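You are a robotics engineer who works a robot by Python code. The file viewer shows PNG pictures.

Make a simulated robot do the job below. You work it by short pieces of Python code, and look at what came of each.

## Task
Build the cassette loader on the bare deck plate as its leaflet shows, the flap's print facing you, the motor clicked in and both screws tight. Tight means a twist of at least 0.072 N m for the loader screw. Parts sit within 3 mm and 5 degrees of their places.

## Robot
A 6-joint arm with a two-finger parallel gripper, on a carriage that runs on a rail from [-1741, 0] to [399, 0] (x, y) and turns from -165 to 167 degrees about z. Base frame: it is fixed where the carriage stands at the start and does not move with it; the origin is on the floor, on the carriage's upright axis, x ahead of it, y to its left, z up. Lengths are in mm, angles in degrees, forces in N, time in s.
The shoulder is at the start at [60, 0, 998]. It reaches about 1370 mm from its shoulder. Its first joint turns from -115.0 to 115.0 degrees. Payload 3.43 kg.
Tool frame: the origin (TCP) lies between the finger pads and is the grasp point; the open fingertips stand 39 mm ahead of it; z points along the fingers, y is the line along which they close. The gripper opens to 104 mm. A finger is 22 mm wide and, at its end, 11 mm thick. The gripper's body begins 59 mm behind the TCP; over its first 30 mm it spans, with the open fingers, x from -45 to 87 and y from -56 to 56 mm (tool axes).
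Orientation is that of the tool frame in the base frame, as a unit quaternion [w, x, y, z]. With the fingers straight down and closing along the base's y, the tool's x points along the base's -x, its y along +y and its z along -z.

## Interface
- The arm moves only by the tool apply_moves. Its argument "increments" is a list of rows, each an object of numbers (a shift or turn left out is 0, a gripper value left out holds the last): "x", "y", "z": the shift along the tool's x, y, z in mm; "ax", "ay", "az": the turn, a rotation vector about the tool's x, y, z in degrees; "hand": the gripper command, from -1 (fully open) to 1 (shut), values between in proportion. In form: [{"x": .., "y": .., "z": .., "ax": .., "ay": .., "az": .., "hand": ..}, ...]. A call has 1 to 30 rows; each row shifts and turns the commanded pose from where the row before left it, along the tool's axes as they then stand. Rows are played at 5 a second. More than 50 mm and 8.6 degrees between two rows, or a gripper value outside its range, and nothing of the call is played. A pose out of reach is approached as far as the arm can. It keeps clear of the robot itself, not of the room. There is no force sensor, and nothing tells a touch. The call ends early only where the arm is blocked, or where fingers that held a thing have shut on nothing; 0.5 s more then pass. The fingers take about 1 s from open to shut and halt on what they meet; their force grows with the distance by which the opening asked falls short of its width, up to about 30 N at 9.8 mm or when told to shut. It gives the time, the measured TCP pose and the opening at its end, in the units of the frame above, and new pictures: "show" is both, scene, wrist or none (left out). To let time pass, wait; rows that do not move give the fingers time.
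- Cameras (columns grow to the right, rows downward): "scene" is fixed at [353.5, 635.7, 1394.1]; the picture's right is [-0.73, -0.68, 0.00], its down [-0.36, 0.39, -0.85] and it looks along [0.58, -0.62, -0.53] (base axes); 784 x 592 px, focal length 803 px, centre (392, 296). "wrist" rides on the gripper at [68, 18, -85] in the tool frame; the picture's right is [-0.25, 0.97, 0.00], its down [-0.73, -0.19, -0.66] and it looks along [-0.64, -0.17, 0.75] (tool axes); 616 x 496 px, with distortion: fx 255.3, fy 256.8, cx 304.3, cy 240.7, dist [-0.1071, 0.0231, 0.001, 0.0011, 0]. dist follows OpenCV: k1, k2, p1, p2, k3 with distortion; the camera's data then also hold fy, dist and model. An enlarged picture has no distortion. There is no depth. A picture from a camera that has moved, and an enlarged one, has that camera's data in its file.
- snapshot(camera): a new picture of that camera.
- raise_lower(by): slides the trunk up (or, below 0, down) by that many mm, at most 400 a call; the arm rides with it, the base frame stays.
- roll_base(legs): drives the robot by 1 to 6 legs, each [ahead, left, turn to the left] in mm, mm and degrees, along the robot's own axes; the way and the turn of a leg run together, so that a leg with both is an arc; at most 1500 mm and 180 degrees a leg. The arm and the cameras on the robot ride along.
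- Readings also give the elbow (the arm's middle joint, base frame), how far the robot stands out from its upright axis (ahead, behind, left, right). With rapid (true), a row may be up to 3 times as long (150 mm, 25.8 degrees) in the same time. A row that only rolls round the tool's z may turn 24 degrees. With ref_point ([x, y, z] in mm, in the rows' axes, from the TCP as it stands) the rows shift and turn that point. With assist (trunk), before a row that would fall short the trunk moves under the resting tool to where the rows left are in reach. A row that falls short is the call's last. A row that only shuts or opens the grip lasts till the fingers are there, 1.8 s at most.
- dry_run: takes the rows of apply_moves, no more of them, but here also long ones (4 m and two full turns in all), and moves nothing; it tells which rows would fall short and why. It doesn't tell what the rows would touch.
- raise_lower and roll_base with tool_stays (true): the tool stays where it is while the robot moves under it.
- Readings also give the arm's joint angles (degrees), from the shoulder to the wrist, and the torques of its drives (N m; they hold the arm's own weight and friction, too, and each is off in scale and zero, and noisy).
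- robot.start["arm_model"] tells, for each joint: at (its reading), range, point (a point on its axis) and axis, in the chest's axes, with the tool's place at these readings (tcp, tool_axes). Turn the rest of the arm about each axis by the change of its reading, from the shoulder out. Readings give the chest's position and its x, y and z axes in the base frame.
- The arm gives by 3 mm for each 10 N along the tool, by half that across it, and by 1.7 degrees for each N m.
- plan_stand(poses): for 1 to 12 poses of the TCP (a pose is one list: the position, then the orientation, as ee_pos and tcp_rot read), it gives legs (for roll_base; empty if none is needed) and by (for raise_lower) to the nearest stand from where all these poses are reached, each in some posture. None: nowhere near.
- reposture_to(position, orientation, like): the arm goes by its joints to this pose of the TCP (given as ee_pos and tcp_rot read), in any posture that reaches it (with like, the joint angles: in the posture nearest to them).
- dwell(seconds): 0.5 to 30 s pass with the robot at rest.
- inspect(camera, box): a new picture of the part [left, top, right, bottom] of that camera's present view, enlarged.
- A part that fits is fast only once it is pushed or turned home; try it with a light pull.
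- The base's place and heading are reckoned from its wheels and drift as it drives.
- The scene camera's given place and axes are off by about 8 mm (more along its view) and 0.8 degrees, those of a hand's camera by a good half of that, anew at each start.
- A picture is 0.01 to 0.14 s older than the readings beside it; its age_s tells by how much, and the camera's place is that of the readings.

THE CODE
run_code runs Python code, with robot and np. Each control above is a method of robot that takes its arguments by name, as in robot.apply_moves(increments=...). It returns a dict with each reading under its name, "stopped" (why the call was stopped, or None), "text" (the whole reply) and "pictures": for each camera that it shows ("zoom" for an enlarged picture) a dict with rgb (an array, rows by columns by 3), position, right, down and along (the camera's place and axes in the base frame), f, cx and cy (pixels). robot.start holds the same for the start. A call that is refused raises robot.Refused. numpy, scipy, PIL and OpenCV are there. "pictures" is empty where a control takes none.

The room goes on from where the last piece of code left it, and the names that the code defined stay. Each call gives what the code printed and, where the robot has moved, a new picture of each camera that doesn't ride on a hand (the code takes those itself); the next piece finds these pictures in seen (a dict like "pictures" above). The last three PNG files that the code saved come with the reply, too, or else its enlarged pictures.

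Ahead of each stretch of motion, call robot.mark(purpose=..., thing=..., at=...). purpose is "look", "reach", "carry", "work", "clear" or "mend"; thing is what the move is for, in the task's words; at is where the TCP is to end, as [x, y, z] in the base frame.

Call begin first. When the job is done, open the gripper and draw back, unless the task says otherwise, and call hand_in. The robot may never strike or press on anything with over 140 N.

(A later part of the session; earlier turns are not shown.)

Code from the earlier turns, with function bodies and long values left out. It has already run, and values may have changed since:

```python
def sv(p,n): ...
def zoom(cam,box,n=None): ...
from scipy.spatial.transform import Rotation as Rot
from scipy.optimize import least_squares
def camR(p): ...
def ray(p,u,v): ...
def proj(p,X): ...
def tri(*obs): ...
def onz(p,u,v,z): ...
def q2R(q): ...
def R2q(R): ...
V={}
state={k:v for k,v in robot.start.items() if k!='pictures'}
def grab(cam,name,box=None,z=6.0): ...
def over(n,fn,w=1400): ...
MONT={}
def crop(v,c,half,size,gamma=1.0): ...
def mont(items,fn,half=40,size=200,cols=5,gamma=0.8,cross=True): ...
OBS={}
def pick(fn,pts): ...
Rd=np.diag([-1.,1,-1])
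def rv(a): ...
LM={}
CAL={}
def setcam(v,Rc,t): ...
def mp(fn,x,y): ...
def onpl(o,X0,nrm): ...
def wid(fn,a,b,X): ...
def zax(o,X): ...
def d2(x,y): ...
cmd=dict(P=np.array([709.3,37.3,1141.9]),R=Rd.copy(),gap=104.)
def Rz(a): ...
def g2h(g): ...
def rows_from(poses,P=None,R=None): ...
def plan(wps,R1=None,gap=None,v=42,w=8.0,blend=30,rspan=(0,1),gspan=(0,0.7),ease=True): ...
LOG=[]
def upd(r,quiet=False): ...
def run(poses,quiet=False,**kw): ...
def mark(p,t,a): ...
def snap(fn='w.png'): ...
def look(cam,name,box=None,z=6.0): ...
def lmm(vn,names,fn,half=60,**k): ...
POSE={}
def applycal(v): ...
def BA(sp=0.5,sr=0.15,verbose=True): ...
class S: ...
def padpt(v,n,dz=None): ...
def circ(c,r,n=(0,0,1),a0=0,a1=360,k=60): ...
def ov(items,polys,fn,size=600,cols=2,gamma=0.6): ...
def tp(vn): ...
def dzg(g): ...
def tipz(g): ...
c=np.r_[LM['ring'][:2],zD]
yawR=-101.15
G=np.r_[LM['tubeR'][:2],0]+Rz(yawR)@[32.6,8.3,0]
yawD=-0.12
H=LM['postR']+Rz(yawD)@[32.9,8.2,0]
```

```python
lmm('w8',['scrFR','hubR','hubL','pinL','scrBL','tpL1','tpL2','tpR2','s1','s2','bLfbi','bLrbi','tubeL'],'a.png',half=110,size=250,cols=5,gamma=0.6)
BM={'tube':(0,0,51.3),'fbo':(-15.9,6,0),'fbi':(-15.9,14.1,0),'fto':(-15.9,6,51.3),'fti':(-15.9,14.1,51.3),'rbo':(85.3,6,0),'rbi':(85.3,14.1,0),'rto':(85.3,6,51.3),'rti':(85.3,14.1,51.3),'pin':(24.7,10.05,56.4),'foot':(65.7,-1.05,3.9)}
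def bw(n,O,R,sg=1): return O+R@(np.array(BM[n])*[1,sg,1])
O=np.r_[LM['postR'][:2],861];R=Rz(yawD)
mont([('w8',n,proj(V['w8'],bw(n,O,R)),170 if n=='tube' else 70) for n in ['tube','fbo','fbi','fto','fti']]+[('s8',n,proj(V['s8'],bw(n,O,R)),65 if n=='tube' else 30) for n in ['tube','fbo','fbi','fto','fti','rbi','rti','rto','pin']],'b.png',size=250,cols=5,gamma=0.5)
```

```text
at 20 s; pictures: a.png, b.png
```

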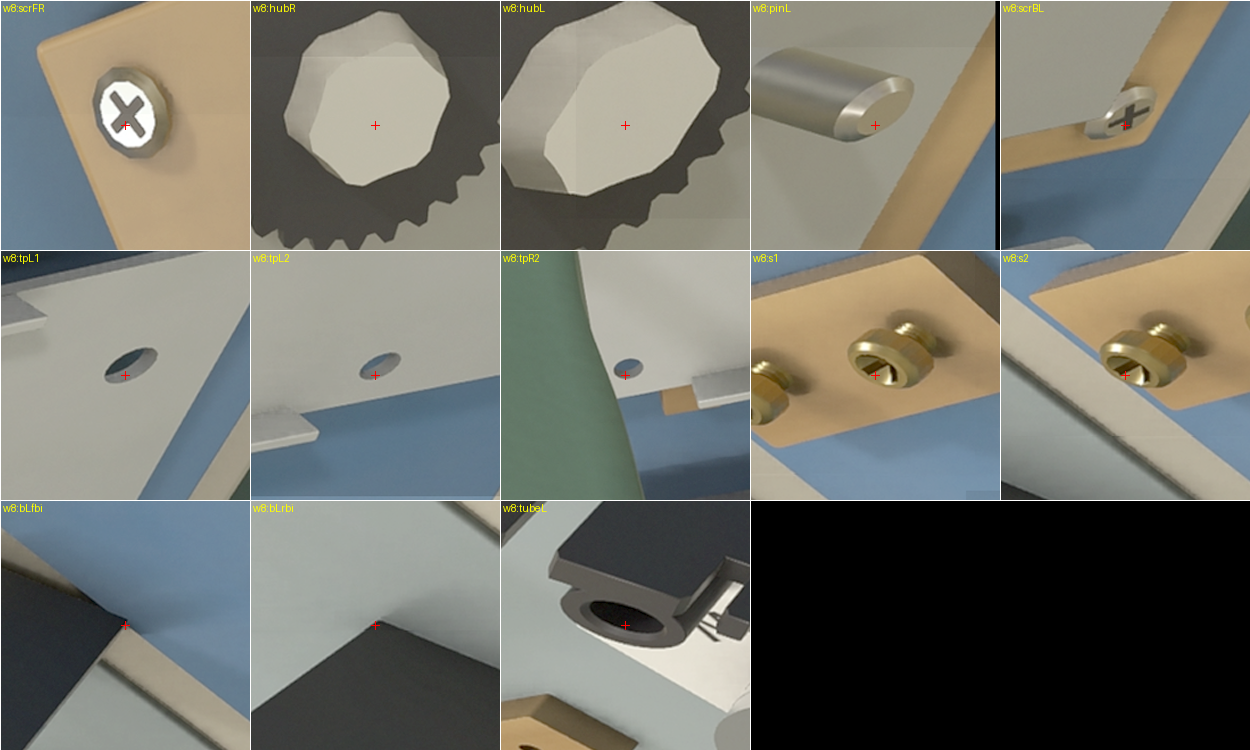

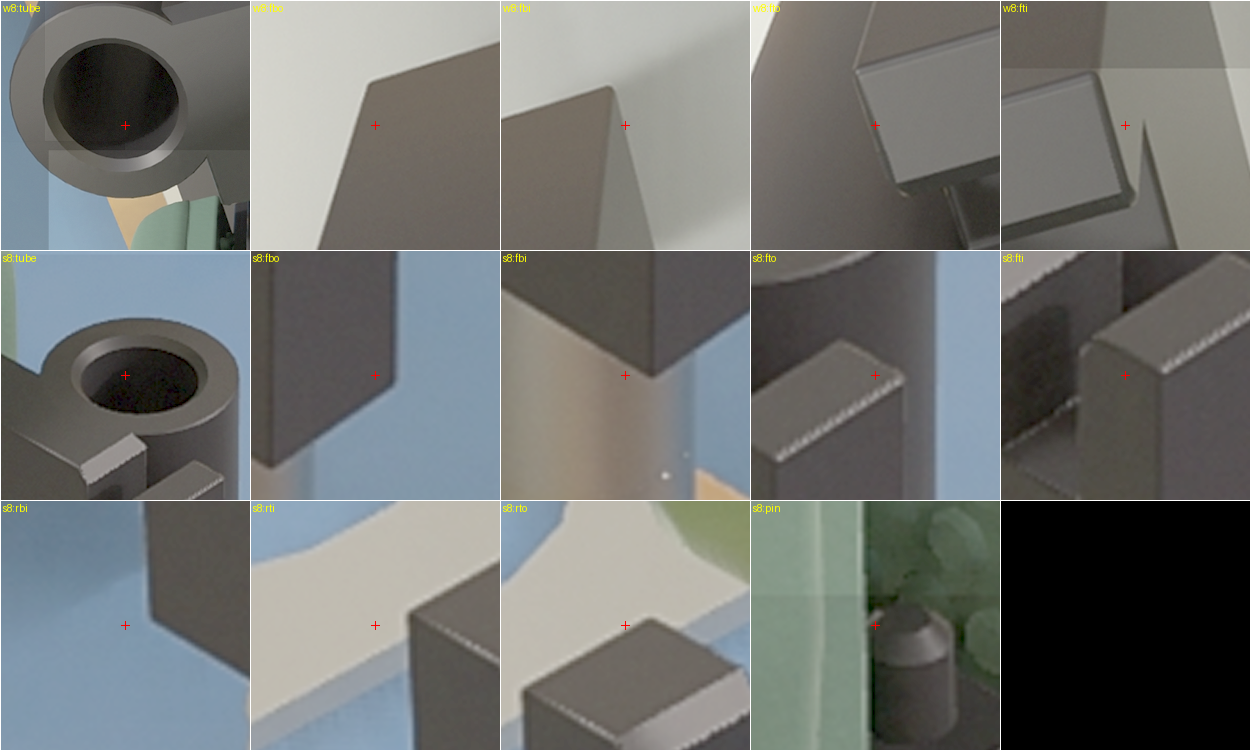

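```python
pick('a.png',[(128,114),(380,114),(632,112),(883,114),(1129,118),(131,365),(380,366),(628,368),(882,370),(1133,371),(128,620),(379,620),(624,620)])
BA(verbose=False)
for n in('postR','postL','pinR','pinL','tubeL','bLfbi','bLrbi','bLfti','bLrti'):print(n,LM[n])
def mname(fn,x,y):
    L,size,cols=MONT[fn];return L[int(y//size)*cols+int(x//size)][1]
def fitpart(fn,pts,M,O,R,sg=1,extra=[]):
    ob=[(mp(fn,*p[:2]),p[2] if len(p)>2 else mname(fn,*p[:2])) for p in pts]+extra
    def res(x): return np.concatenate([proj(o[0],O+x[:3]+rv(x[3:])@R@(np.array(M[n])*[1,sg,1]))-o[1:] for o,n in ob]+[x[3:]/3])
    s=least_squares(res,np.zeros(6),loss='soft_l1',f_scale=2)
    print('origin',O+s.x[:3],'d',s.x[:3],'rot',s.x[3:],'res',np.hypot(*s.fun[:-3].reshape(-1,2).T).round(1))
    return O+s.x[:3],rv(s.x[3:])@R
O=np.r_[LM['postR'][:2],861]
Ob,Rb=fitpart('b.png',[(116,107),(369,82),(612,86),(855,72),(1097,72),(139,374),(396,384),(652,379),(904,377),(1162,373),(151,618),(409,613),(650,617),(909,614)],BM,O,R)
print(tp('w8')[0]-cmd['P'])
```

```text
res w0 pad+-t [-0.39 -5.5 ]
cost 54.08640575745358 n 218
scene [-9.82  5.86  7.98  1.01  0.13  0.32] [1.27 1.19 1.19 0.04 0.06 0.09]
wrist [ 6.71 -4.3  -2.22  0.2  -0.29  0.74] [0.24 0.14 0.52 0.04 0.08 0.07]
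pad [ 10.65  39.03 -30.24   0.35]
0 [-0.   -0.08 -0.19 -0.01 -0.07 -0.02  0.    0.21] gap 104.2 vs cmd [-0.   -0.08 -0.19] [-0.01 -0.07 -0.02]
1 [  0.81  -0.76  -0.4   -0.04   0.02   0.   -10.87   0.72] gap 44.4 vs cmd [ 0.31 -0.06 -0.9 ] [ 0.07 -0.21  0.  ]
2 [ -0.52   2.03   0.03   0.01   0.03  -0.01 -14.98  -0.38] gap 24.0 vs cmd [-0.52  0.83  0.53] [ 0.01 -0.2  -0.01]
3 [ -0.42   0.15   0.15  -0.01   0.06  -0.02 -14.95  -0.34] gap 24.0 vs cmd [-0.72 -0.25  1.05] [-0.01 -0.17 -0.02]
8 [  0.25  -0.41   0.38  -0.02  -0.08  -0.05 -10.     0.  ] gap 12.0 vs cmd [-0.72 -0.9   1.18] [-0.02 -0.08  0.07]
postR [803.75 150.65 853.87]
postL [804.1  377.95 853.84]
pinR [869.55 149.47 814.66]
pinL [870.11 378.95 814.68]
tubeL [ 933.04 -187.27  834.61]
bLfbi [ 939.57 -167.13  783.11]
bLrbi [ 852.29 -218.69  783.11]
bLfti [ 939.65 -167.45  834.41]
bLrti [ 852.27 -218.89  834.44]
origin [802.67 150.2  861.05] d [-1.08 -0.44  0.05] rot [ 0.39 -0.19 -0.02] res [0.1 2.3 3.5 2.4 3.2 0.9 1.9 0.8 1.4 0.6 0.5 1.  2.  1.8]
[-0.72 -0.9   1.18]
at 20 s; pictures: none, as the robot has not moved
```

```python
def corr(On,Rn,Ot,Rt,k=1.0):
    dR=Rot.from_rotvec(k*Rot.from_matrix(Rt@Rn.T).as_rotvec()).as_matrix()
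    return np.array(Ot)+dR@(cmd['P']-On),dR@cmd['R']
Z=np.array([0,0,1.])
Pn,Rn=corr(Ob,Rb,np.r_[LM['postR'][:2],857],Rz(yawD),0.8);print(Pn)
e=S().go(Pn,Pn-10*Z,R1=Rn,rspan=(0,0.3),v=3.5,blend=1).run()
if e[2]<3:
    e=S().go(Pn-49*Z,v=9).run()
if e[2]<3:
    e=S().go(Pn-55.3*Z,v=4).run()
look('scene','s9',[320,320,440,440]);over('s9','b.png',784);snap()
```

```text
[837.98 159.32 907.31]
t 21.5 pos [837.8, 159.2, 896.8] err [-0.18 -0.12 -0.51] [ 0.31 -0.15 -0.01] gap 12.0 stop None 
   q [-11.5, 42.9, 0.0, 104.2, 0.0, 33.0, 11.6] tq [0.65, -75.25, -1.13, -8.39, -0.27, 0.28, -0.08] chest [-0.6, -0.0, 997.5]
t 23.2 pos [837.9, 157.3, 857.5] err [-0.08 -2.02 -0.81] [ 0.42 -0.15 -0.13] gap 12.0 stop None 
   q [-11.5, 45.4, 0.0, 104.8, 0.3, 29.7, 11.4] tq [2.17, -76.89, -0.53, -6.57, -0.67, 0.26, -0.11] chest [-0.6, 0.1, 997.5]
t 24.2 pos [837.2, 158.8, 854.6] err [-0.78 -0.52  2.59] [0.31 0.08 0.1 ] gap 12.0 stop None 
   q [-11.5, 45.8, 0.0, 104.7, -0.1, 29.7, 11.7] tq [1.24, -70.67, -1.6, -6.55, 0.05, 0.48, -0.18] chest [-0.9, -0.0, 997.6]
s9 (719, 784, 3) scale 1.0
at 24 s; pictures: scene, b.png, w.png
```

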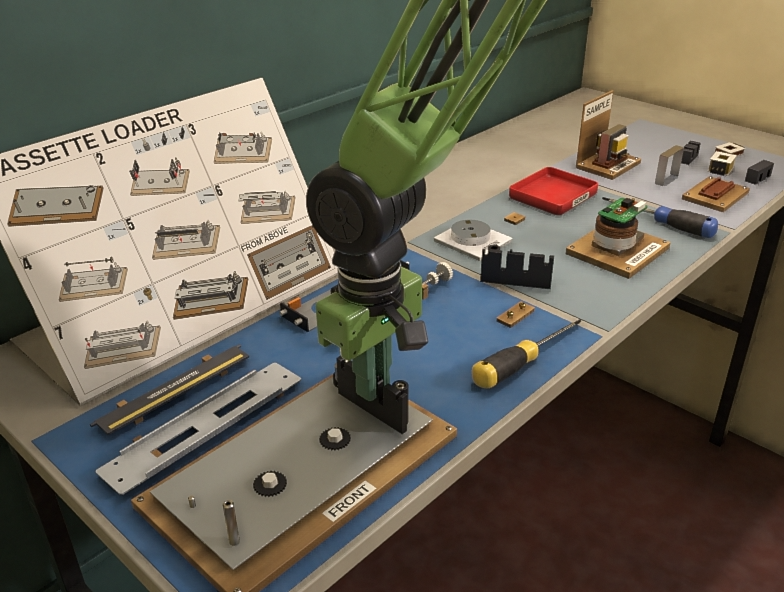

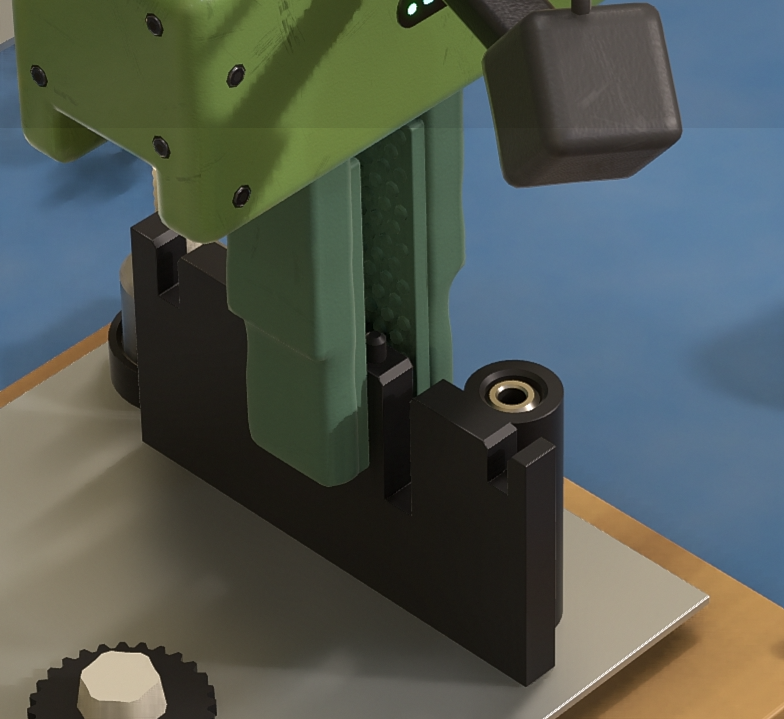

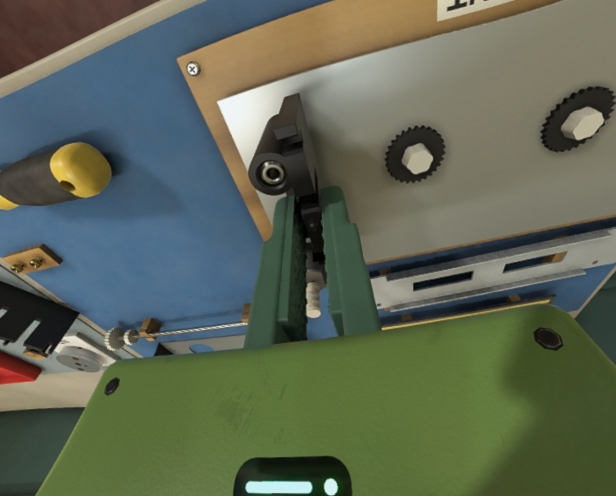

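```python
yawL=-149.45
G=np.r_[LM['tubeL'][:2],0]+Rz(yawL)@[32.6,-8.1,0]+[0.5,0,0];G[2]=834.6;print(G)
mark('clear','right side bracket',cmd['P']+50*Z)
S().grip(34).run(quiet=True)
mark('reach','left side bracket',G)
S().go([*cmd['P'][:2],912],[G[0],G[1],895],G,R1=Rz(yawL)@Rd,rspan=(0.1,0.88),blend=22,v=38).wait().grip(0).run()
look('scene','s10',[460,215,580,310]);over('s10','b.png',784);snap()
```

```text
[ 901.35 -196.86  834.6 ]
t 30.9 pos [901.6, -199.7, 834.2] err [ 0.25 -2.84 -0.4 ] [ 0.25 -0.05  0.08] gap 12.2 stop None 
   q [13.3, 50.7, 0.0, 94.5, 0.4, 34.9, 135.7] tq [0.32, -83.54, -0.93, -8.52, -0.01, 0.04, -0.12] chest [-0.7, -0.0, 997.5]
s10 (591, 783, 3) scale 0.9987244897959184
at 31 s; pictures: scene, b.png, w.png
```

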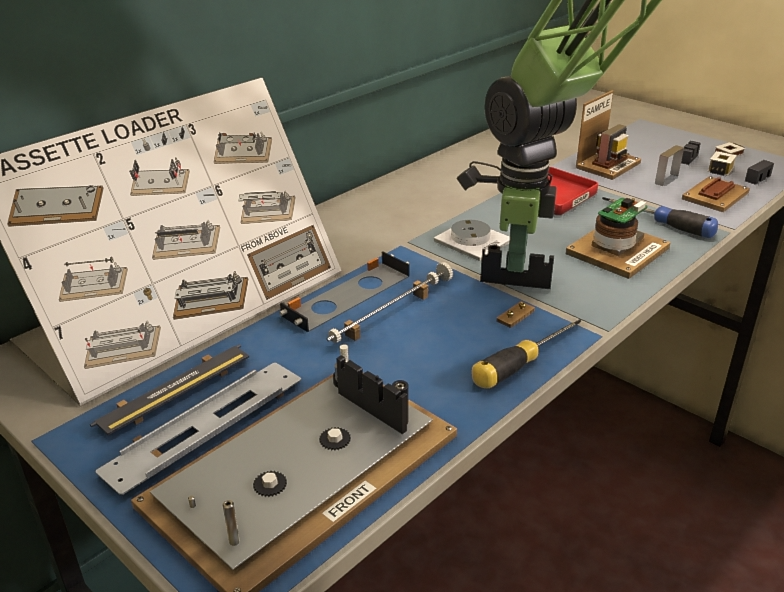

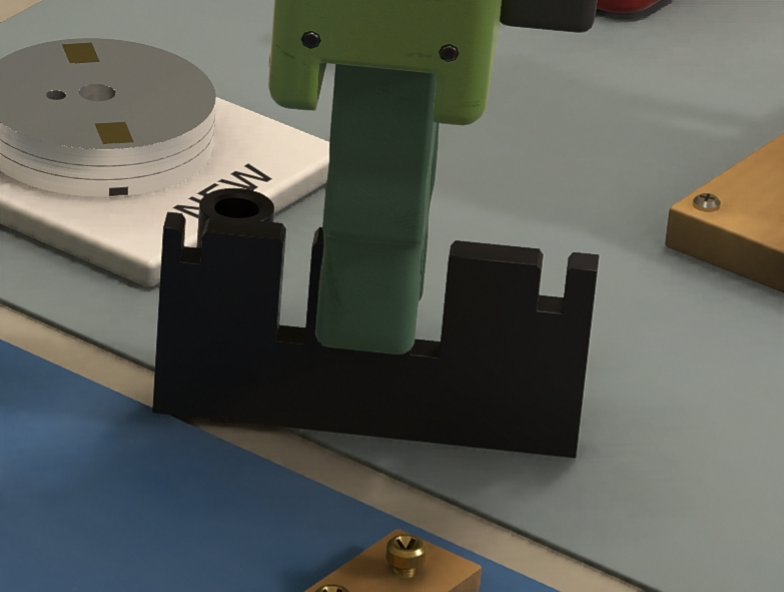

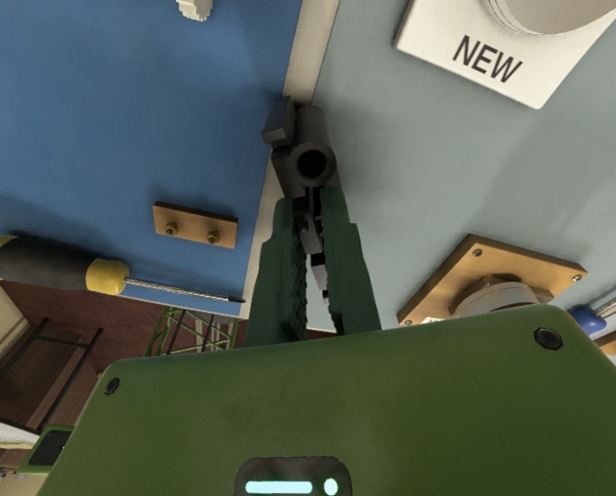

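```python
look('wrist','w10',[0,180,260,320])
H=LM['postL']+Rz(yawD)@[33.2,-7.8,0];H[2]=911.5
mark('carry','left side bracket',[H[0],H[1],854])
S().go([G[0],G[1],935],[H[0],H[1],935],H,R1=Rz(yawD)@Rd,rspan=(0.07,0.93),blend=45,v=42).run()
look('wrist','w11',[0,0,616,330]);over('w11','c.png')
look('scene','s11',[140,370,265,560])
lmm('w11',['scrFL','scrFR','hubR','hubL','postR','tpR1','tpR2','tpL1','scrBL','st1'],'a.png',half=130,size=250,cols=5,gamma=0.6)
O=np.r_[LM['postL'][:2],861];R=Rz(yawD)
mont([('w11',n,proj(V['w11'],bw(n,O,R,-1)),170 if n=='tube' else 70) for n in ['tube','fbo','fbi','fto','fti']]+[('s11',n,proj(V['s11'],bw(n,O,R,-1)),75 if n=='tube' else 40) for n in ['tube','fbo','fbi','fto','fti','rbo','rti','rto','foot']],'b.png',size=250,cols=5,gamma=0.5)
```

```text
t 35.4 pos [841.9, 302.7, 935.1] err [  4.62 -67.38  23.6 ] [ 0.34 -0.23 -9.28] gap 12.2 stop None 
   q [-21.1, 43.0, 0.0, 96.7, 0.2, 40.0, 30.4] tq [-0.2, -76.64, -0.89, -10.11, -0.18, 0.04, 0.01] chest [-0.8, -0.1, 997.5]
w11 (2299, 4225, 3) scale 3.017857142857143
at 35 s; pictures: scene, c.png, a.png, b.png
```

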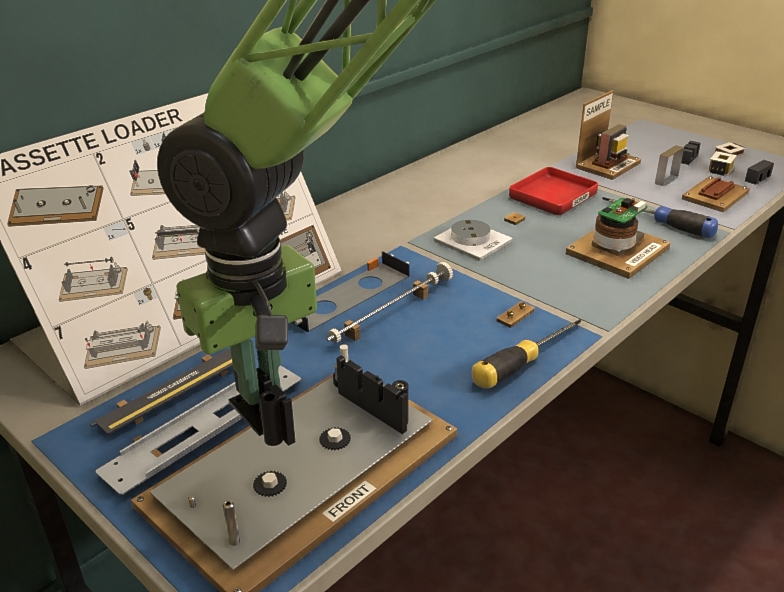

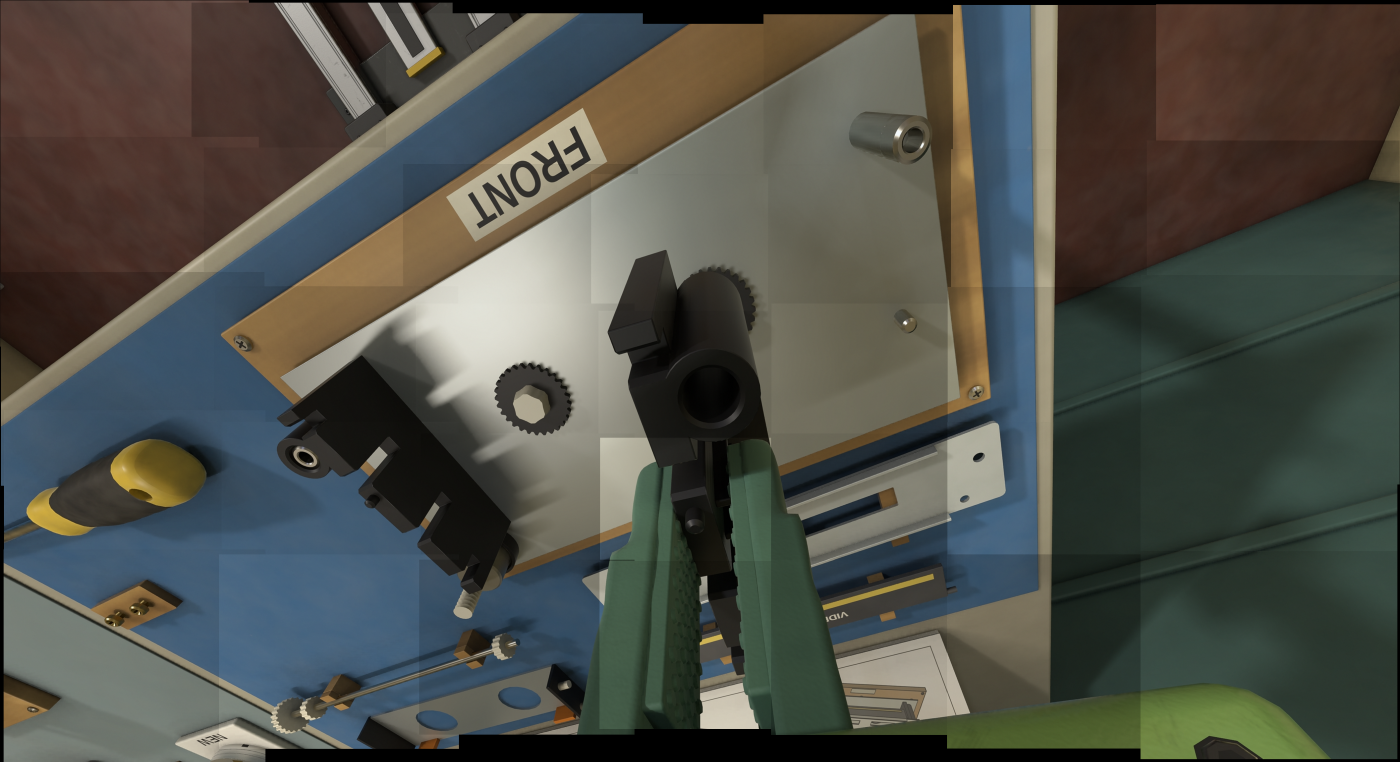

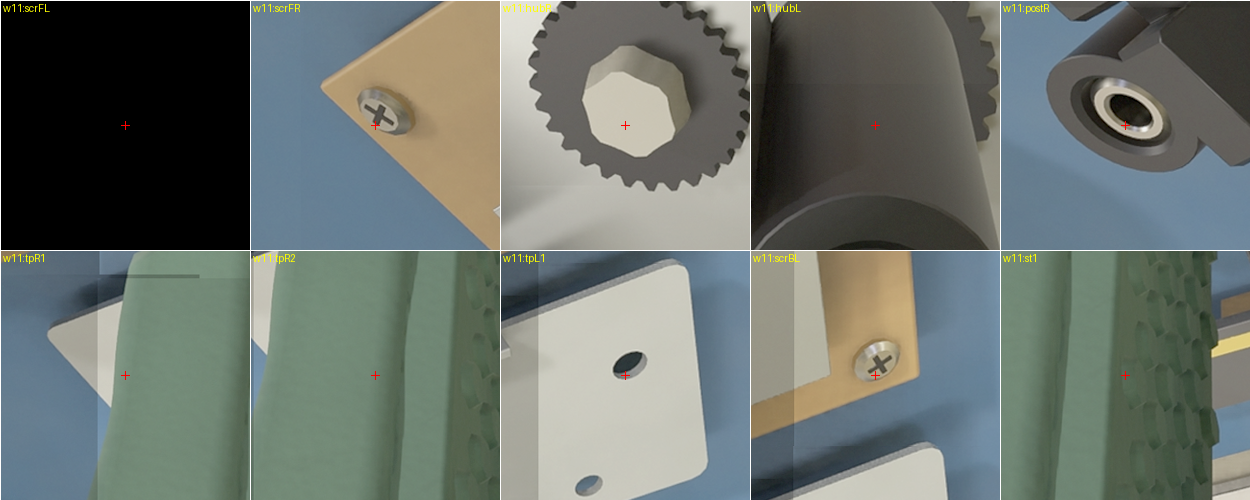

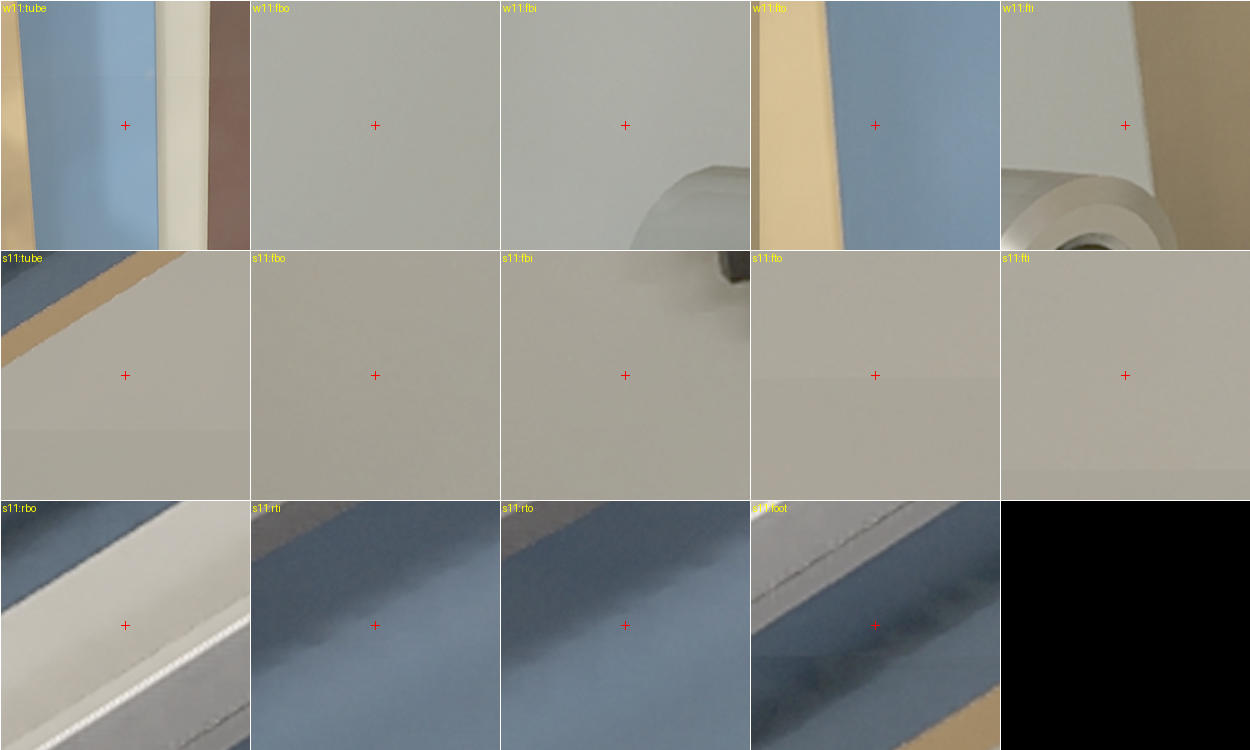

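```python
print(state['text'])
```

```text
t: 35.4
ee_pos: [841.9, 302.7, 935.1]
tcp_rot: [0.002, 0.082, 0.997, 0.003]
finger_gap: 12.2
joint angles: [-21.1, 43.0, 0.0, 96.7, 0.2, 40.0, 30.4]
joint torques: [-0.2, -76.64, -0.89, -10.11, -0.18, 0.04, 0.01]
elbow: [533.3, 181.1, 1470.2]
out of reach, approached as far as the arm can: row 20 (row 20: the arm would meet the robot's body; short by 5.0 mm and 1.0 degrees)
joints allow a turn about the tool's z of: [140.0, -200.0]
trunk travel left (down, up): [-613.0, 377.0]
robot x, y, heading: [-1.5, 0.2, -0.1]
stands out: [913.0, 1971.0, 393.0, 247.0]
chest position: [-0.8, -0.1, 997.5]
chest axes: [[1.0, -0.0003, 0.0001], [0.0003, 1.0, 0.0001], [-0.0001, -0.0001, 1.0]]
at 35 s; pictures: none, as the robot has not moved
```

```python
cmd['P']=G.copy();cmd['R']=Rz(yawL)@Rd
ps=S().go([G[0],G[1],935],[H[0],H[1],935],H,R1=Rz(yawD)@Rd,rspan=(0.07,0.93),blend=45,v=42).p
for i in(18,19,20): print(i+1,ps[i][0],np.degrees(Rot.from_matrix(ps[i][1]@Rd.T).as_rotvec()))
pick('a.png',[(379,115),(628,114),(1128,112),(630,365),(879,364),(589,485,'tpL2')])
cmd['P']=np.array(state['ee_pos']);cmd['R']=q2R(state['tcp_rot'])
S().go([H[0],H[1],935],H,H-58*Z,R1=Rz(yawD)@Rd).dry()
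def pose(P,R): return [float(x) for x in P]+R2q(R)
need=[pose(H,Rd),pose(H-58*Z,Rd),pose([804,378,880],Rd),pose([804,378,960],Rd),pose([1055,-10,815],Rz(90)@Rd),pose([1048,280,815],Rz(90)@Rd),pose([849,-143,815],Rd),pose([790,-10,830],Rz(90)@Rd)]
print(robot.plan_stand(poses=need)['text'])
print(robot.plan_stand(poses=need[:2])['text'])
print(robot.plan_stand(poses=need+[pose([804,480,1000],Rd)])['text'])
print(robot.plan_stand(poses=need+[pose([740,560,1000],Rd)])['text'])
lmm('w11',['postL','pinL','s1','s2'],'a.png',half=110,size=250,cols=4,gamma=0.6)
```

```text
19 [847.55 279.24 935.  ] [  0.     0.   -15.93]
20 [844.15 309.35 935.  ] [ 0.    0.   -8.09]
21 [840.75 339.45 934.68] [ 0.    0.   -0.24]
6 rows; would fall short: row 1, 2, 3, 5 (row 1: the arm would meet the robot's body; short by 12.0 mm and 1.0 degrees; no clear posture reaches the last pose from here; it does with the tool turned by [21.0, 21.0, 0.0] degrees about the base axes; with assist the robot looks for a place from which the rows are in reach)
legs: None
by: None
legs: [[0.0, 0.0, 15.0]]
by: 0.0
legs: None
by: None
legs: None
by: None
at 35 s; pictures: scene, a.png
```

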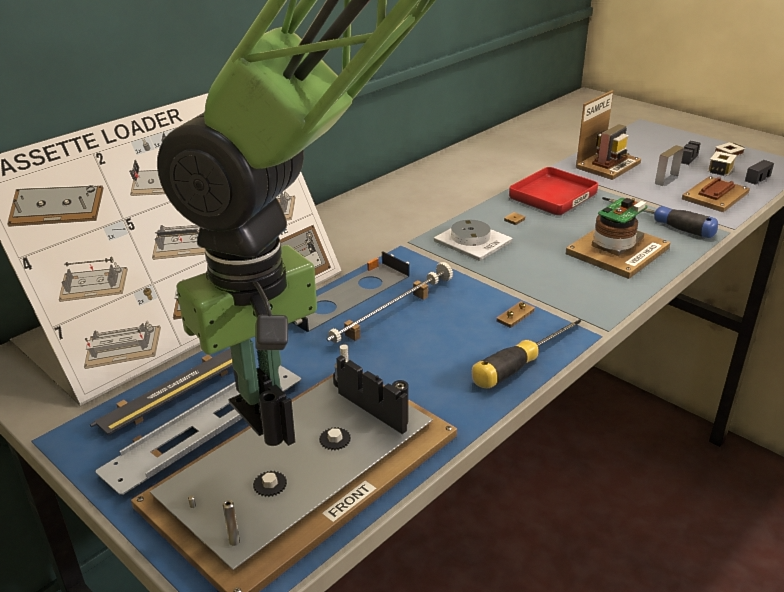

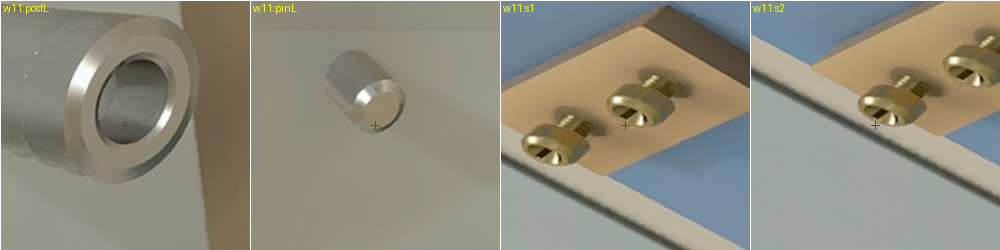

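```python
pick('a.png',[(134,101),(381,107),(631,114),(881,114)])
for p in need: print(np.round(p,2),robot.plan_stand(poses=[p])['text'].replace('\n',' '),'|',robot.dry_run(increments=rows_from([(np.array(p[:3]),q2R(p[3:]),None)]))['text'])
for P in [[800,-400,900],[600,-600,900],[700,230,900],[700,260,900],[1000,350,900],[1000,400,900],[1100,500,900],[800,280,1100],[800,320,1100],[900,320,700],[900,400,700],[900,400,500]]:
    print(P,round(np.degrees(np.arctan2(P[1],P[0]-60)),1),robot.dry_run(increments=rows_from([(np.array(P,float),Rd,None)]))['text'])
```

```text
[837.28 370.08 911.5    0.     0.     1.     0.  ] legs: [[0.0, 0.0, 15.0]] by: 0.0 | would fall short: row 1 (row 1: the arm would meet the robot's body; short by 71.0 mm and 10.0 degrees; no clear posture reaches the last pose from here; it does with the tool turned by [21.0, 21.0, 0.0] degrees about the base axes; with assist the robot looks for a place from which the rows are in reach)
[837.28 370.08 853.5    0.     0.     1.     0.  ] legs: [[0.0, 0.0, 15.0]] by: 0.0 | would fall short: row 1 (row 1: the arm would meet the robot's body; short by 104.0 mm and 9.0 degrees; no clear posture reaches the last pose from here; it does with the tool turned by [21.0, 21.0, 0.0] degrees about the base axes; with assist the robot looks for a place from which the rows are in reach)
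[804. 378. 880.   0.   0.   1.   0.] legs: [[0.0, 0.0, 15.0]] by: 0.0 | would fall short: row 1 (row 1: the arm would meet the robot's body; short by 99.0 mm and 9.0 degrees; no clear posture reaches the last pose from here; it does with the tool turned by [21.0, 21.0, 0.0] degrees about the base axes; with assist the robot looks for a place from which the rows are in reach)
[804. 378. 960.   0.   0.   1.   0.] legs: [[0.0, 0.0, 15.0]] by: 0.0 | would fall short: row 1 (row 1: the arm would meet the robot's body; short by 88.0 mm and 10.0 degrees; no clear posture reaches the last pose from here; it does with the tool turned by [21.0, 21.0, 0.0] degrees about the base axes; with assist the robot looks for a place from which the rows are in reach)
[1055.    -10.    815.      0.     -0.71    0.71    0.  ] legs: [[75.0, 0.0, 0.0]] by: 0.0 | every row is in reach
[1048.    280.    815.      0.     -0.71    0.71    0.  ] legs: [[150.0, 0.0, 0.0]] by: 0.0 | every row is in reach
[ 849. -143.  815.    0.    0.    1.    0.] legs: [] by: 0.0 | every row is in reach
[790.   -10.   830.     0.    -0.71   0.71   0.  ] legs: [] by: 0.0 | every row is in reach
[800, -400, 900] -28.4 would fall short: row 1 (row 1: the arm would meet the robot's body; short by 109.0 mm and 1.0 degrees; no clear posture reaches the last pose from here; with assist the robot looks for a place from which the rows are in reach)
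[600, -600, 900] -48.0 would fall short: row 1 (row 1: the arm would meet the robot's body; short by 364.0 mm and 3.0 degrees; no clear posture reaches the last pose from here; with assist the robot looks for a place from which the rows are in reach)
[700, 230, 900] 19.8 every row is in reach
[700, 260, 900] 22.1 would fall short: row 1 (row 1: the arm would meet the robot's body; short by 137.0 mm and 8.0 degrees; no clear posture reaches the last pose from here; it does with the tool turned by [0.0, 15.0, 0.0] degrees about the base axes; with assist the robot looks for a place from which the rows are in reach)
[1000, 350, 900] 20.4 every row is in reach
[1000, 400, 900] 23.1 would fall short: row 1 (row 1: the arm would meet the robot's body; short by 183.0 mm and 9.0 degrees; no clear posture reaches the last pose from here; it does with the tool turned by [11.0, 11.0, 0.0] degrees about the base axes; with assist the robot looks for a place from which the rows are in reach)
[1100, 500, 900] 25.7 would fall short: row 1 (row 1: the arm would meet the robot's body; short by 324.0 mm and 9.0 degrees; no clear posture reaches the last pose from here; with assist the robot looks for a place from which the rows are in reach)
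[800, 280, 1100] 20.7 every row is in reach
[800, 320, 1100] 23.4 would fall short: row 1 (row 1: the arm would meet the robot's body; short by 166.0 mm and 9.0 degrees; no clear posture reaches the last pose from here; it does with the tool turned by [11.0, 11.0, 0.0] degrees about the base axes; with assist the robot looks for a place from which the rows are in reach)
[900, 320, 700] 20.9 every row is in reach
[900, 400, 700] 25.5 would fall short: row 1 (row 1: the arm would meet the robot's body; short by 257.0 mm and 9.0 degrees; no clear posture reaches the last pose from here; it does with the tool turned by [21.0, 21.0, 0.0] degrees about the base axes; with assist the robot looks for a place from which the rows are in reach)
[900, 400, 500] 25.5 would fall short: row 1 (row 1: the arm would meet the robot's body; short by 441.0 mm and 9.0 degrees; no clear posture reaches the last pose from here; it does with the tool turned by [21.0, 21.0, 0.0] degrees about the base axes; with assist the robot looks for a place from which the rows are in reach)
at 35 s; pictures: scene
```

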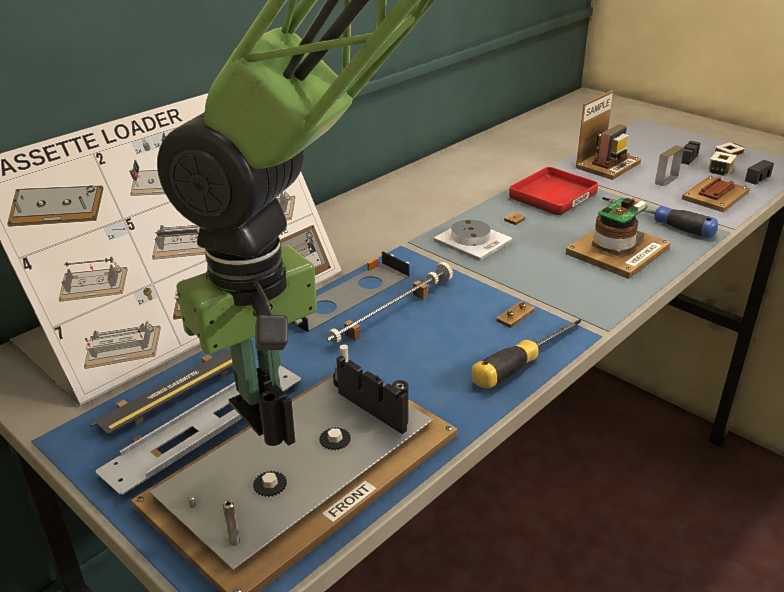

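```python
def upd(r,quiet=False):
    state.update({k:v for k,v in r.items() if k!='pictures'})
    e=np.array(state['ee_pos'])-cmd['P'];ea=np.degrees(Rot.from_matrix(q2R(state['tcp_rot'])@cmd['R'].T).as_rotvec())
    LOG.append((dict(state),cmd['P'].copy(),cmd['R'].copy()))
    if not quiet or r['stopped']: print('t',state['t'],'pos',state['ee_pos'],'err',e,ea,'gap',state['finger_gap'],'stop',r['stopped'],'\n   q',state['joint angles'],'tq',state['joint torques'])
    if 'out of reach' in r['text']: print(r['text']);raise RuntimeError('short')
    return e
r=robot.roll_base(legs=[[0,0,8.5]],tool_stays=True);upd(r);print(r['text'])
cmd['P']=np.array(state['ee_pos']);cmd['R']=q2R(state['tcp_rot'])
S().go([H[0],H[1],932],H,R1=Rz(yawD)@Rd,rspan=(0,0.8),blend=20,v=30).dry().run()
look('wrist','w12',[0,0,616,330]);over('w12','c.png')
look('scene','s12',[140,370,265,560])
print(V['s12']['position0'],V['s12']['along0'])
lmm('w12',['scrFL','scrFR','hubR','hubL','postR','tpR1','tpR2','tpL1','scrBL','st1'],'a.png',half=130,size=250,cols=5,gamma=0.6)
O=np.r_[LM['postL'][:2],861];R=Rz(yawD)
mont([('w12',n,proj(V['w12'],bw(n,O,R,-1)),170 if n=='tube' else 70) for n in ['tube','fbo','fbi','fto','fti']]+[('s12',n,proj(V['s12'],bw(n,O,R,-1)),75 if n=='tube' else 40) for n in ['tube','fbo','fbi','fto','fti','rbo','rti','rto','foot']],'b.png',size=250,cols=5,gamma=0.5)
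```

```text
t 37.0 pos [844.3, 301.0, 936.3] err [ 2.4 -1.7  1.2] [-0.33  0.14 -0.11] gap 12.2 stop None 
   q [-12.1, 42.9, 0.0, 96.8, -0.1, 40.2, 30.1] tq [0.5, -77.28, -0.94, -9.43, 0.06, -0.07, -0.02]
t: 37.0
ee_pos: [844.3, 301.0, 936.3]
tcp_rot: [0.001, 0.083, 0.997, 0.0]
finger_gap: 12.2
joint angles: [-12.1, 42.9, 0.0, 96.8, -0.1, 40.2, 30.1]
joint torques: [0.5, -77.28, -0.94, -9.43, 0.06, -0.07, -0.02]
elbow: [533.1, 186.6, 1470.0]
trunk travel left (down, up): [-613.0, 377.0]
robot x, y, heading: [-0.2, 2.6, 8.3]
stands out: [946.0, 1969.0, 418.0, 247.0]
chest position: [-0.7, 0.1, 997.5]
chest axes: [[0.9895, 0.1444, 0.0], [-0.1444, 0.9895, 0.0], [0.0, 0.0, 1.0]]
5 rows; every row is in reach
t 38.4 pos [838.6, 369.4, 911.7] err [ 1.32 -0.68  0.2 ] [-0.23 -0.11 -0.22] gap 12.2 stop None 
   q [-16.6, 45.6, 0.0, 94.3, -0.4, 40.1, 25.5] tq [-0.09, -81.07, -1.8, -10.98, 0.12, 0.37, -0.1]
w12 (2299, 4225, 3) scale 3.017857142857143
[ 353.5  635.7 1394.1] [ 0.58 -0.62 -0.53]
at 38 s; pictures: scene, c.png, a.png, b.png
```

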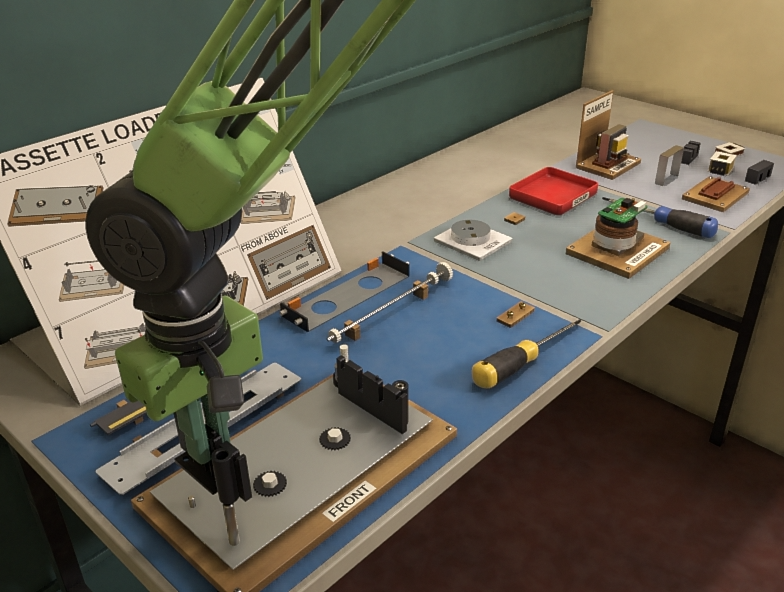

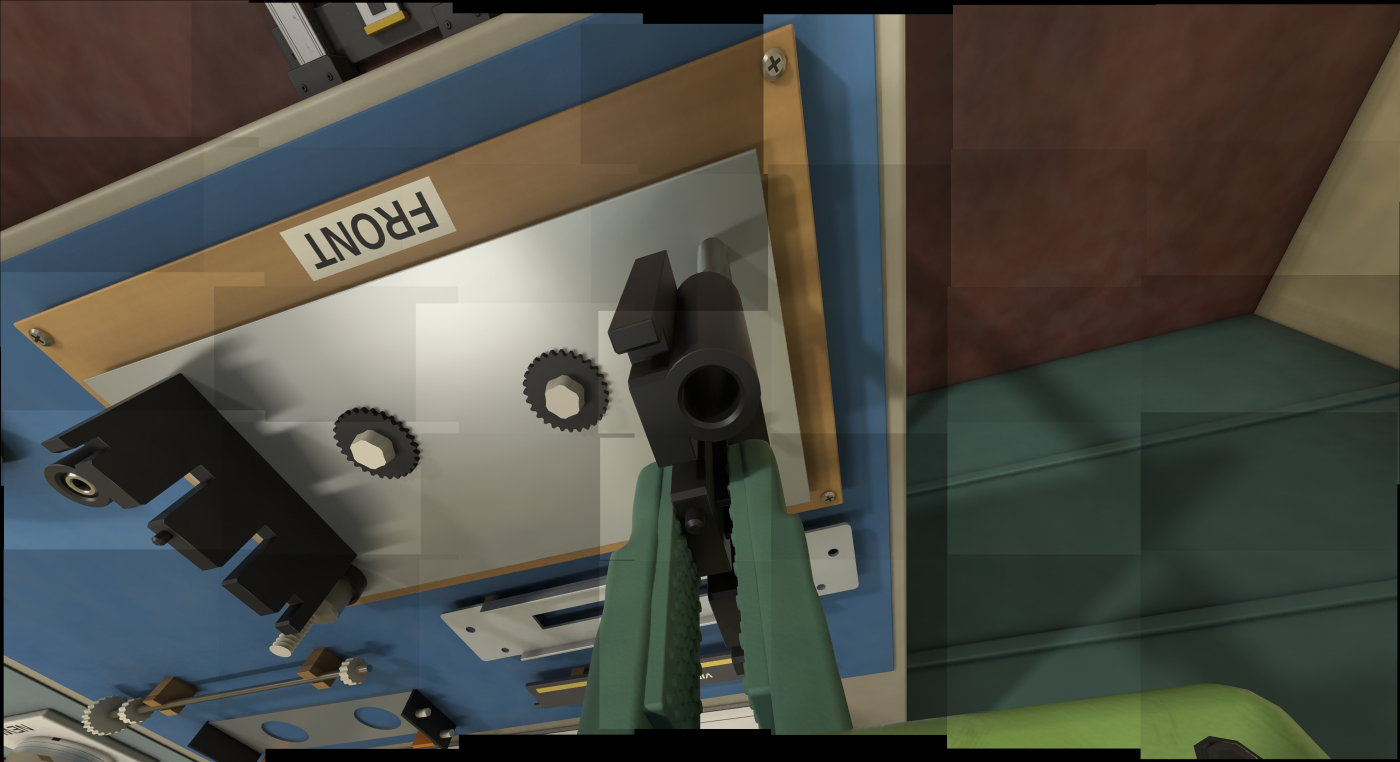

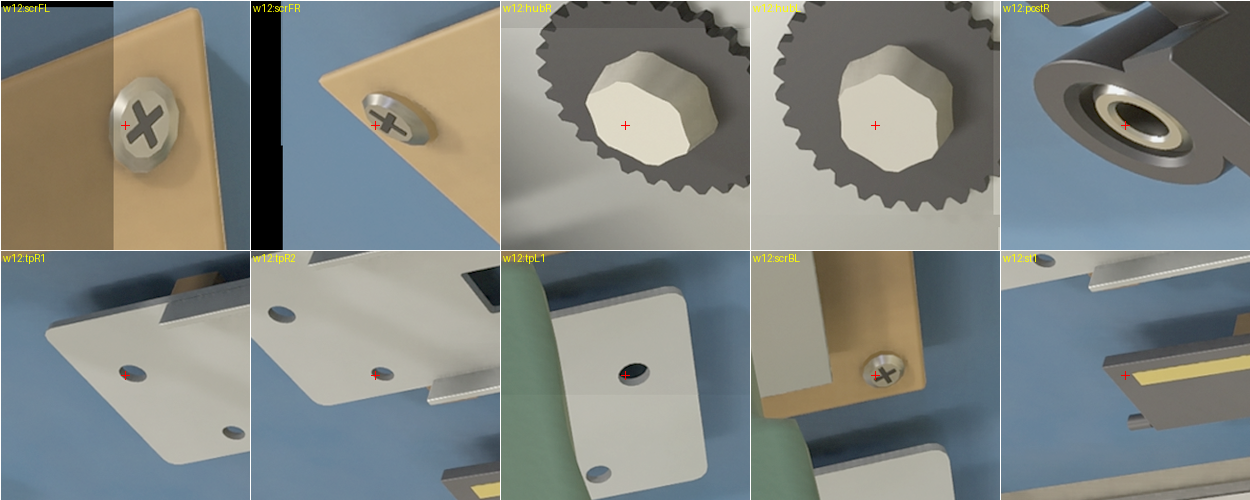

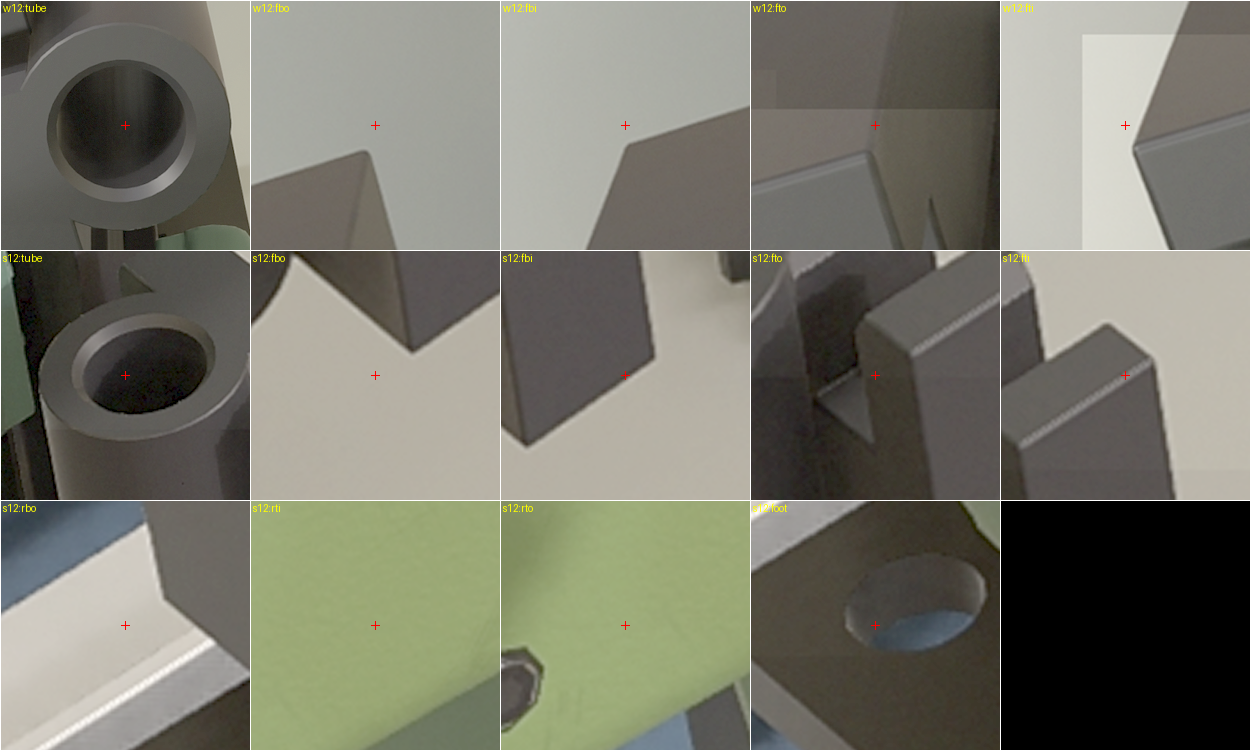

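```python
pick('a.png',[(145,124),(389,123),(638,124),(888,123),(1140,121),(133,373),(383,374),(634,374),(884,374),(1132,373),(599,474,'tpL2')])
def fitview(vn,names=None):
    v=V[vn];ob=[(n,uv) for (w_,n),uv in OBS.items() if w_==vn and n in LM]
    def res(d):
        R=rv(d[3:])@v['R'];P=v['P']+d[:3];Rc=R@CAL['Rm'];t=P+R@CAL['tm']
        c=(np.array([LM[n] for n,_ in ob])-t)@Rc
        return np.r_[(v['f']*c[:,:2]/c[:,2:]+[v['cx'],v['cy']]-np.array([uv for _,uv in ob])).ravel(),d[:3]/2,d[3:]/0.25]
    s=least_squares(res,np.zeros(6),loss='soft_l1',f_scale=2);POSE[vn[1:]]=np.r_[s.x,dzg(v['gap']),0];applycal(v)
    P,R=tp(vn);print(vn,'d',s.x,'vs cmd',P-v['cmdP'],np.degrees(Rot.from_matrix(R@v['cmdR'].T).as_rotvec()),'res',np.hypot(*s.fun[:-6].reshape(-1,2).T).round(1))
fitview('w11');fitview('w12')
V['w12']['P'],V['w12']['R']=tp('w12');POSE['12'][:6]=0
BA(sp=0.7,verbose=False)
for n in('postR','postL','pinR','pinL'):print(n,LM[n])
O=np.r_[LM['postL'][:2],861];R=Rz(yawD)
Ob,Rb=fitpart('b.png',[(122,134),(368,149),(626,146),(868,152),(1134,150),(143,363),(412,354),(655,357),(912,356),(1153,358),(163,599),(916,603)],BM,O,R,-1)
print(bw('foot',Ob,Rb,-1))
```

```text
w11 d [ 0.89 -0.91  0.82 -0.1  -0.06 -0.05] vs cmd [  5.51 -68.28  24.42] [ 0.25 -0.3  -9.33] res [1.8 0.6 0.8 0.5 1.2 0.6 0.7 1.9 0.4 0.5]
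w12 d [-0.47 -1.79  0.14 -0.03  0.    0.04] vs cmd [ 0.85 -2.47  0.34] [-0.26 -0.11 -0.19] res [0.9 0.9 1.2 0.8 1.3 0.4 0.9 0.2 1.5 0.6 0.3]
  res w0 pad+-t [-0.33 -5.39]
cost 57.503450795480866 n 260
scene [-10.26   5.75   7.92   1.01   0.13   0.35] [1.17 1.08 1.17 0.04 0.06 0.07]
wrist [ 6.74 -4.31 -2.2   0.2  -0.3   0.72] [0.23 0.13 0.52 0.04 0.07 0.07]
pad [ 10.66  39.03 -30.23   0.35]
0 [-0.07 -0.05 -0.27 -0.01 -0.06 -0.    0.    0.21] gap 104.2 vs cmd [-0.07 -0.05 -0.27] [-0.01 -0.06 -0.  ]
1 [  0.79  -0.66  -0.53  -0.04   0.04   0.02 -10.88   0.72] gap 44.4 vs cmd [ 0.29  0.04 -1.03] [ 0.07 -0.19  0.02]
2 [ -0.56   2.16  -0.1    0.01   0.04   0.   -14.98  -0.38] gap 24.0 vs cmd [-0.56  0.96  0.4 ] [ 0.01 -0.19  0.  ]
3 [ -0.53   0.3    0.01  -0.     0.06  -0.01 -14.96  -0.34] gap 24.0 vs cmd [-0.83 -0.1   0.91] [-0.   -0.17 -0.01]
8 [  0.12  -0.31   0.27  -0.02  -0.07  -0.03 -10.    -0.  ] gap 12.0 vs cmd [-0.85 -0.8   1.07] [-0.02 -0.07  0.09]
11 [  0.65  -0.75   0.69  -0.1   -0.06  -0.04 -10.    -0.  ] gap 12.2 vs cmd [  5.27 -68.13  24.29] [ 0.25 -0.3  -9.32]
12 [ -0.28   0.12  -0.07   0.02   0.01   0.02 -10.     0.  ] gap 12.2 vs cmd [ 0.57 -2.35  0.27] [-0.24 -0.1  -0.16]
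postR [803.51 150.76 853.75]
postL [803.85 378.1  853.71]
pinR [869.45 149.61 814.49]
pinL [869.8  379.11 814.49]
origin [804.43 375.66 860.07] d [ 0.58 -2.44 -0.93] rot [-0.08 -0.   -0.22] res [1.7 2.6 1.1 4.  2.8 0.7 1.3 1.5 1.1 1.8 1.6 0.3]
[870.14 376.33 863.97]
at 38 s; pictures: none, as the robot has not moved
```

```python
cmd['P']=cmd['P']+[1.0,-1.7,-0.4];cmd['R']=rv([-0.25,0.05,-0.16])@cmd['R']
yawD=-0.09;zD=802.5;zT=783.0
Pn,Rn=corr(Ob,Rb,np.r_[LM['postL'][:2],857],Rz(yawD),0.9);print(Pn)
e=S().go(Pn,Pn-10*Z,R1=Rn,rspan=(0,0.3),v=3.5,blend=1).run()
if e[2]<3:
    e=S().go(Pn-49*Z,v=9).run()
if e[2]<3:
    e=S().go(Pn-55.3*Z,v=4).run()
look('scene','s13',[140,430,265,570]);over('s13','b.png',784);snap()
```

```text
[837.74 370.88 908.02]
t 39.8 pos [837.3, 372.0, 898.1] err [-0.44  1.12  0.08] [0.17 0.06 0.17] gap 12.2 stop None 
   q [-16.7, 46.4, 0.0, 94.4, 0.0, 39.2, 24.9] tq [0.34, -80.73, -1.19, -10.35, 0.2, 0.2, -0.01]
t 41.4 pos [838.4, 372.5, 857.0] err [ 0.66  1.62 -2.02] [-0.05  0.18  0.29] gap 12.2 stop None 
   q [-16.8, 48.9, 0.0, 94.9, -0.2, 36.4, 25.1] tq [-2.44, -81.91, -1.18, -9.83, 0.55, -0.72, -0.02]
t 42.5 pos [836.6, 371.1, 854.5] err [-1.14  0.22  1.78] [0.18 0.06 0.29] gap 12.2 stop None 
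   q [-16.7, 49.1, 0.0, 95.1, 0.0, 35.9, 24.8] tq [-0.99, -77.93, -1.11, -8.65, 0.29, 0.05, -0.05]
s13 (839, 784, 3) scale 1.0
at 43 s; pictures: scene, b.png, w.png
```

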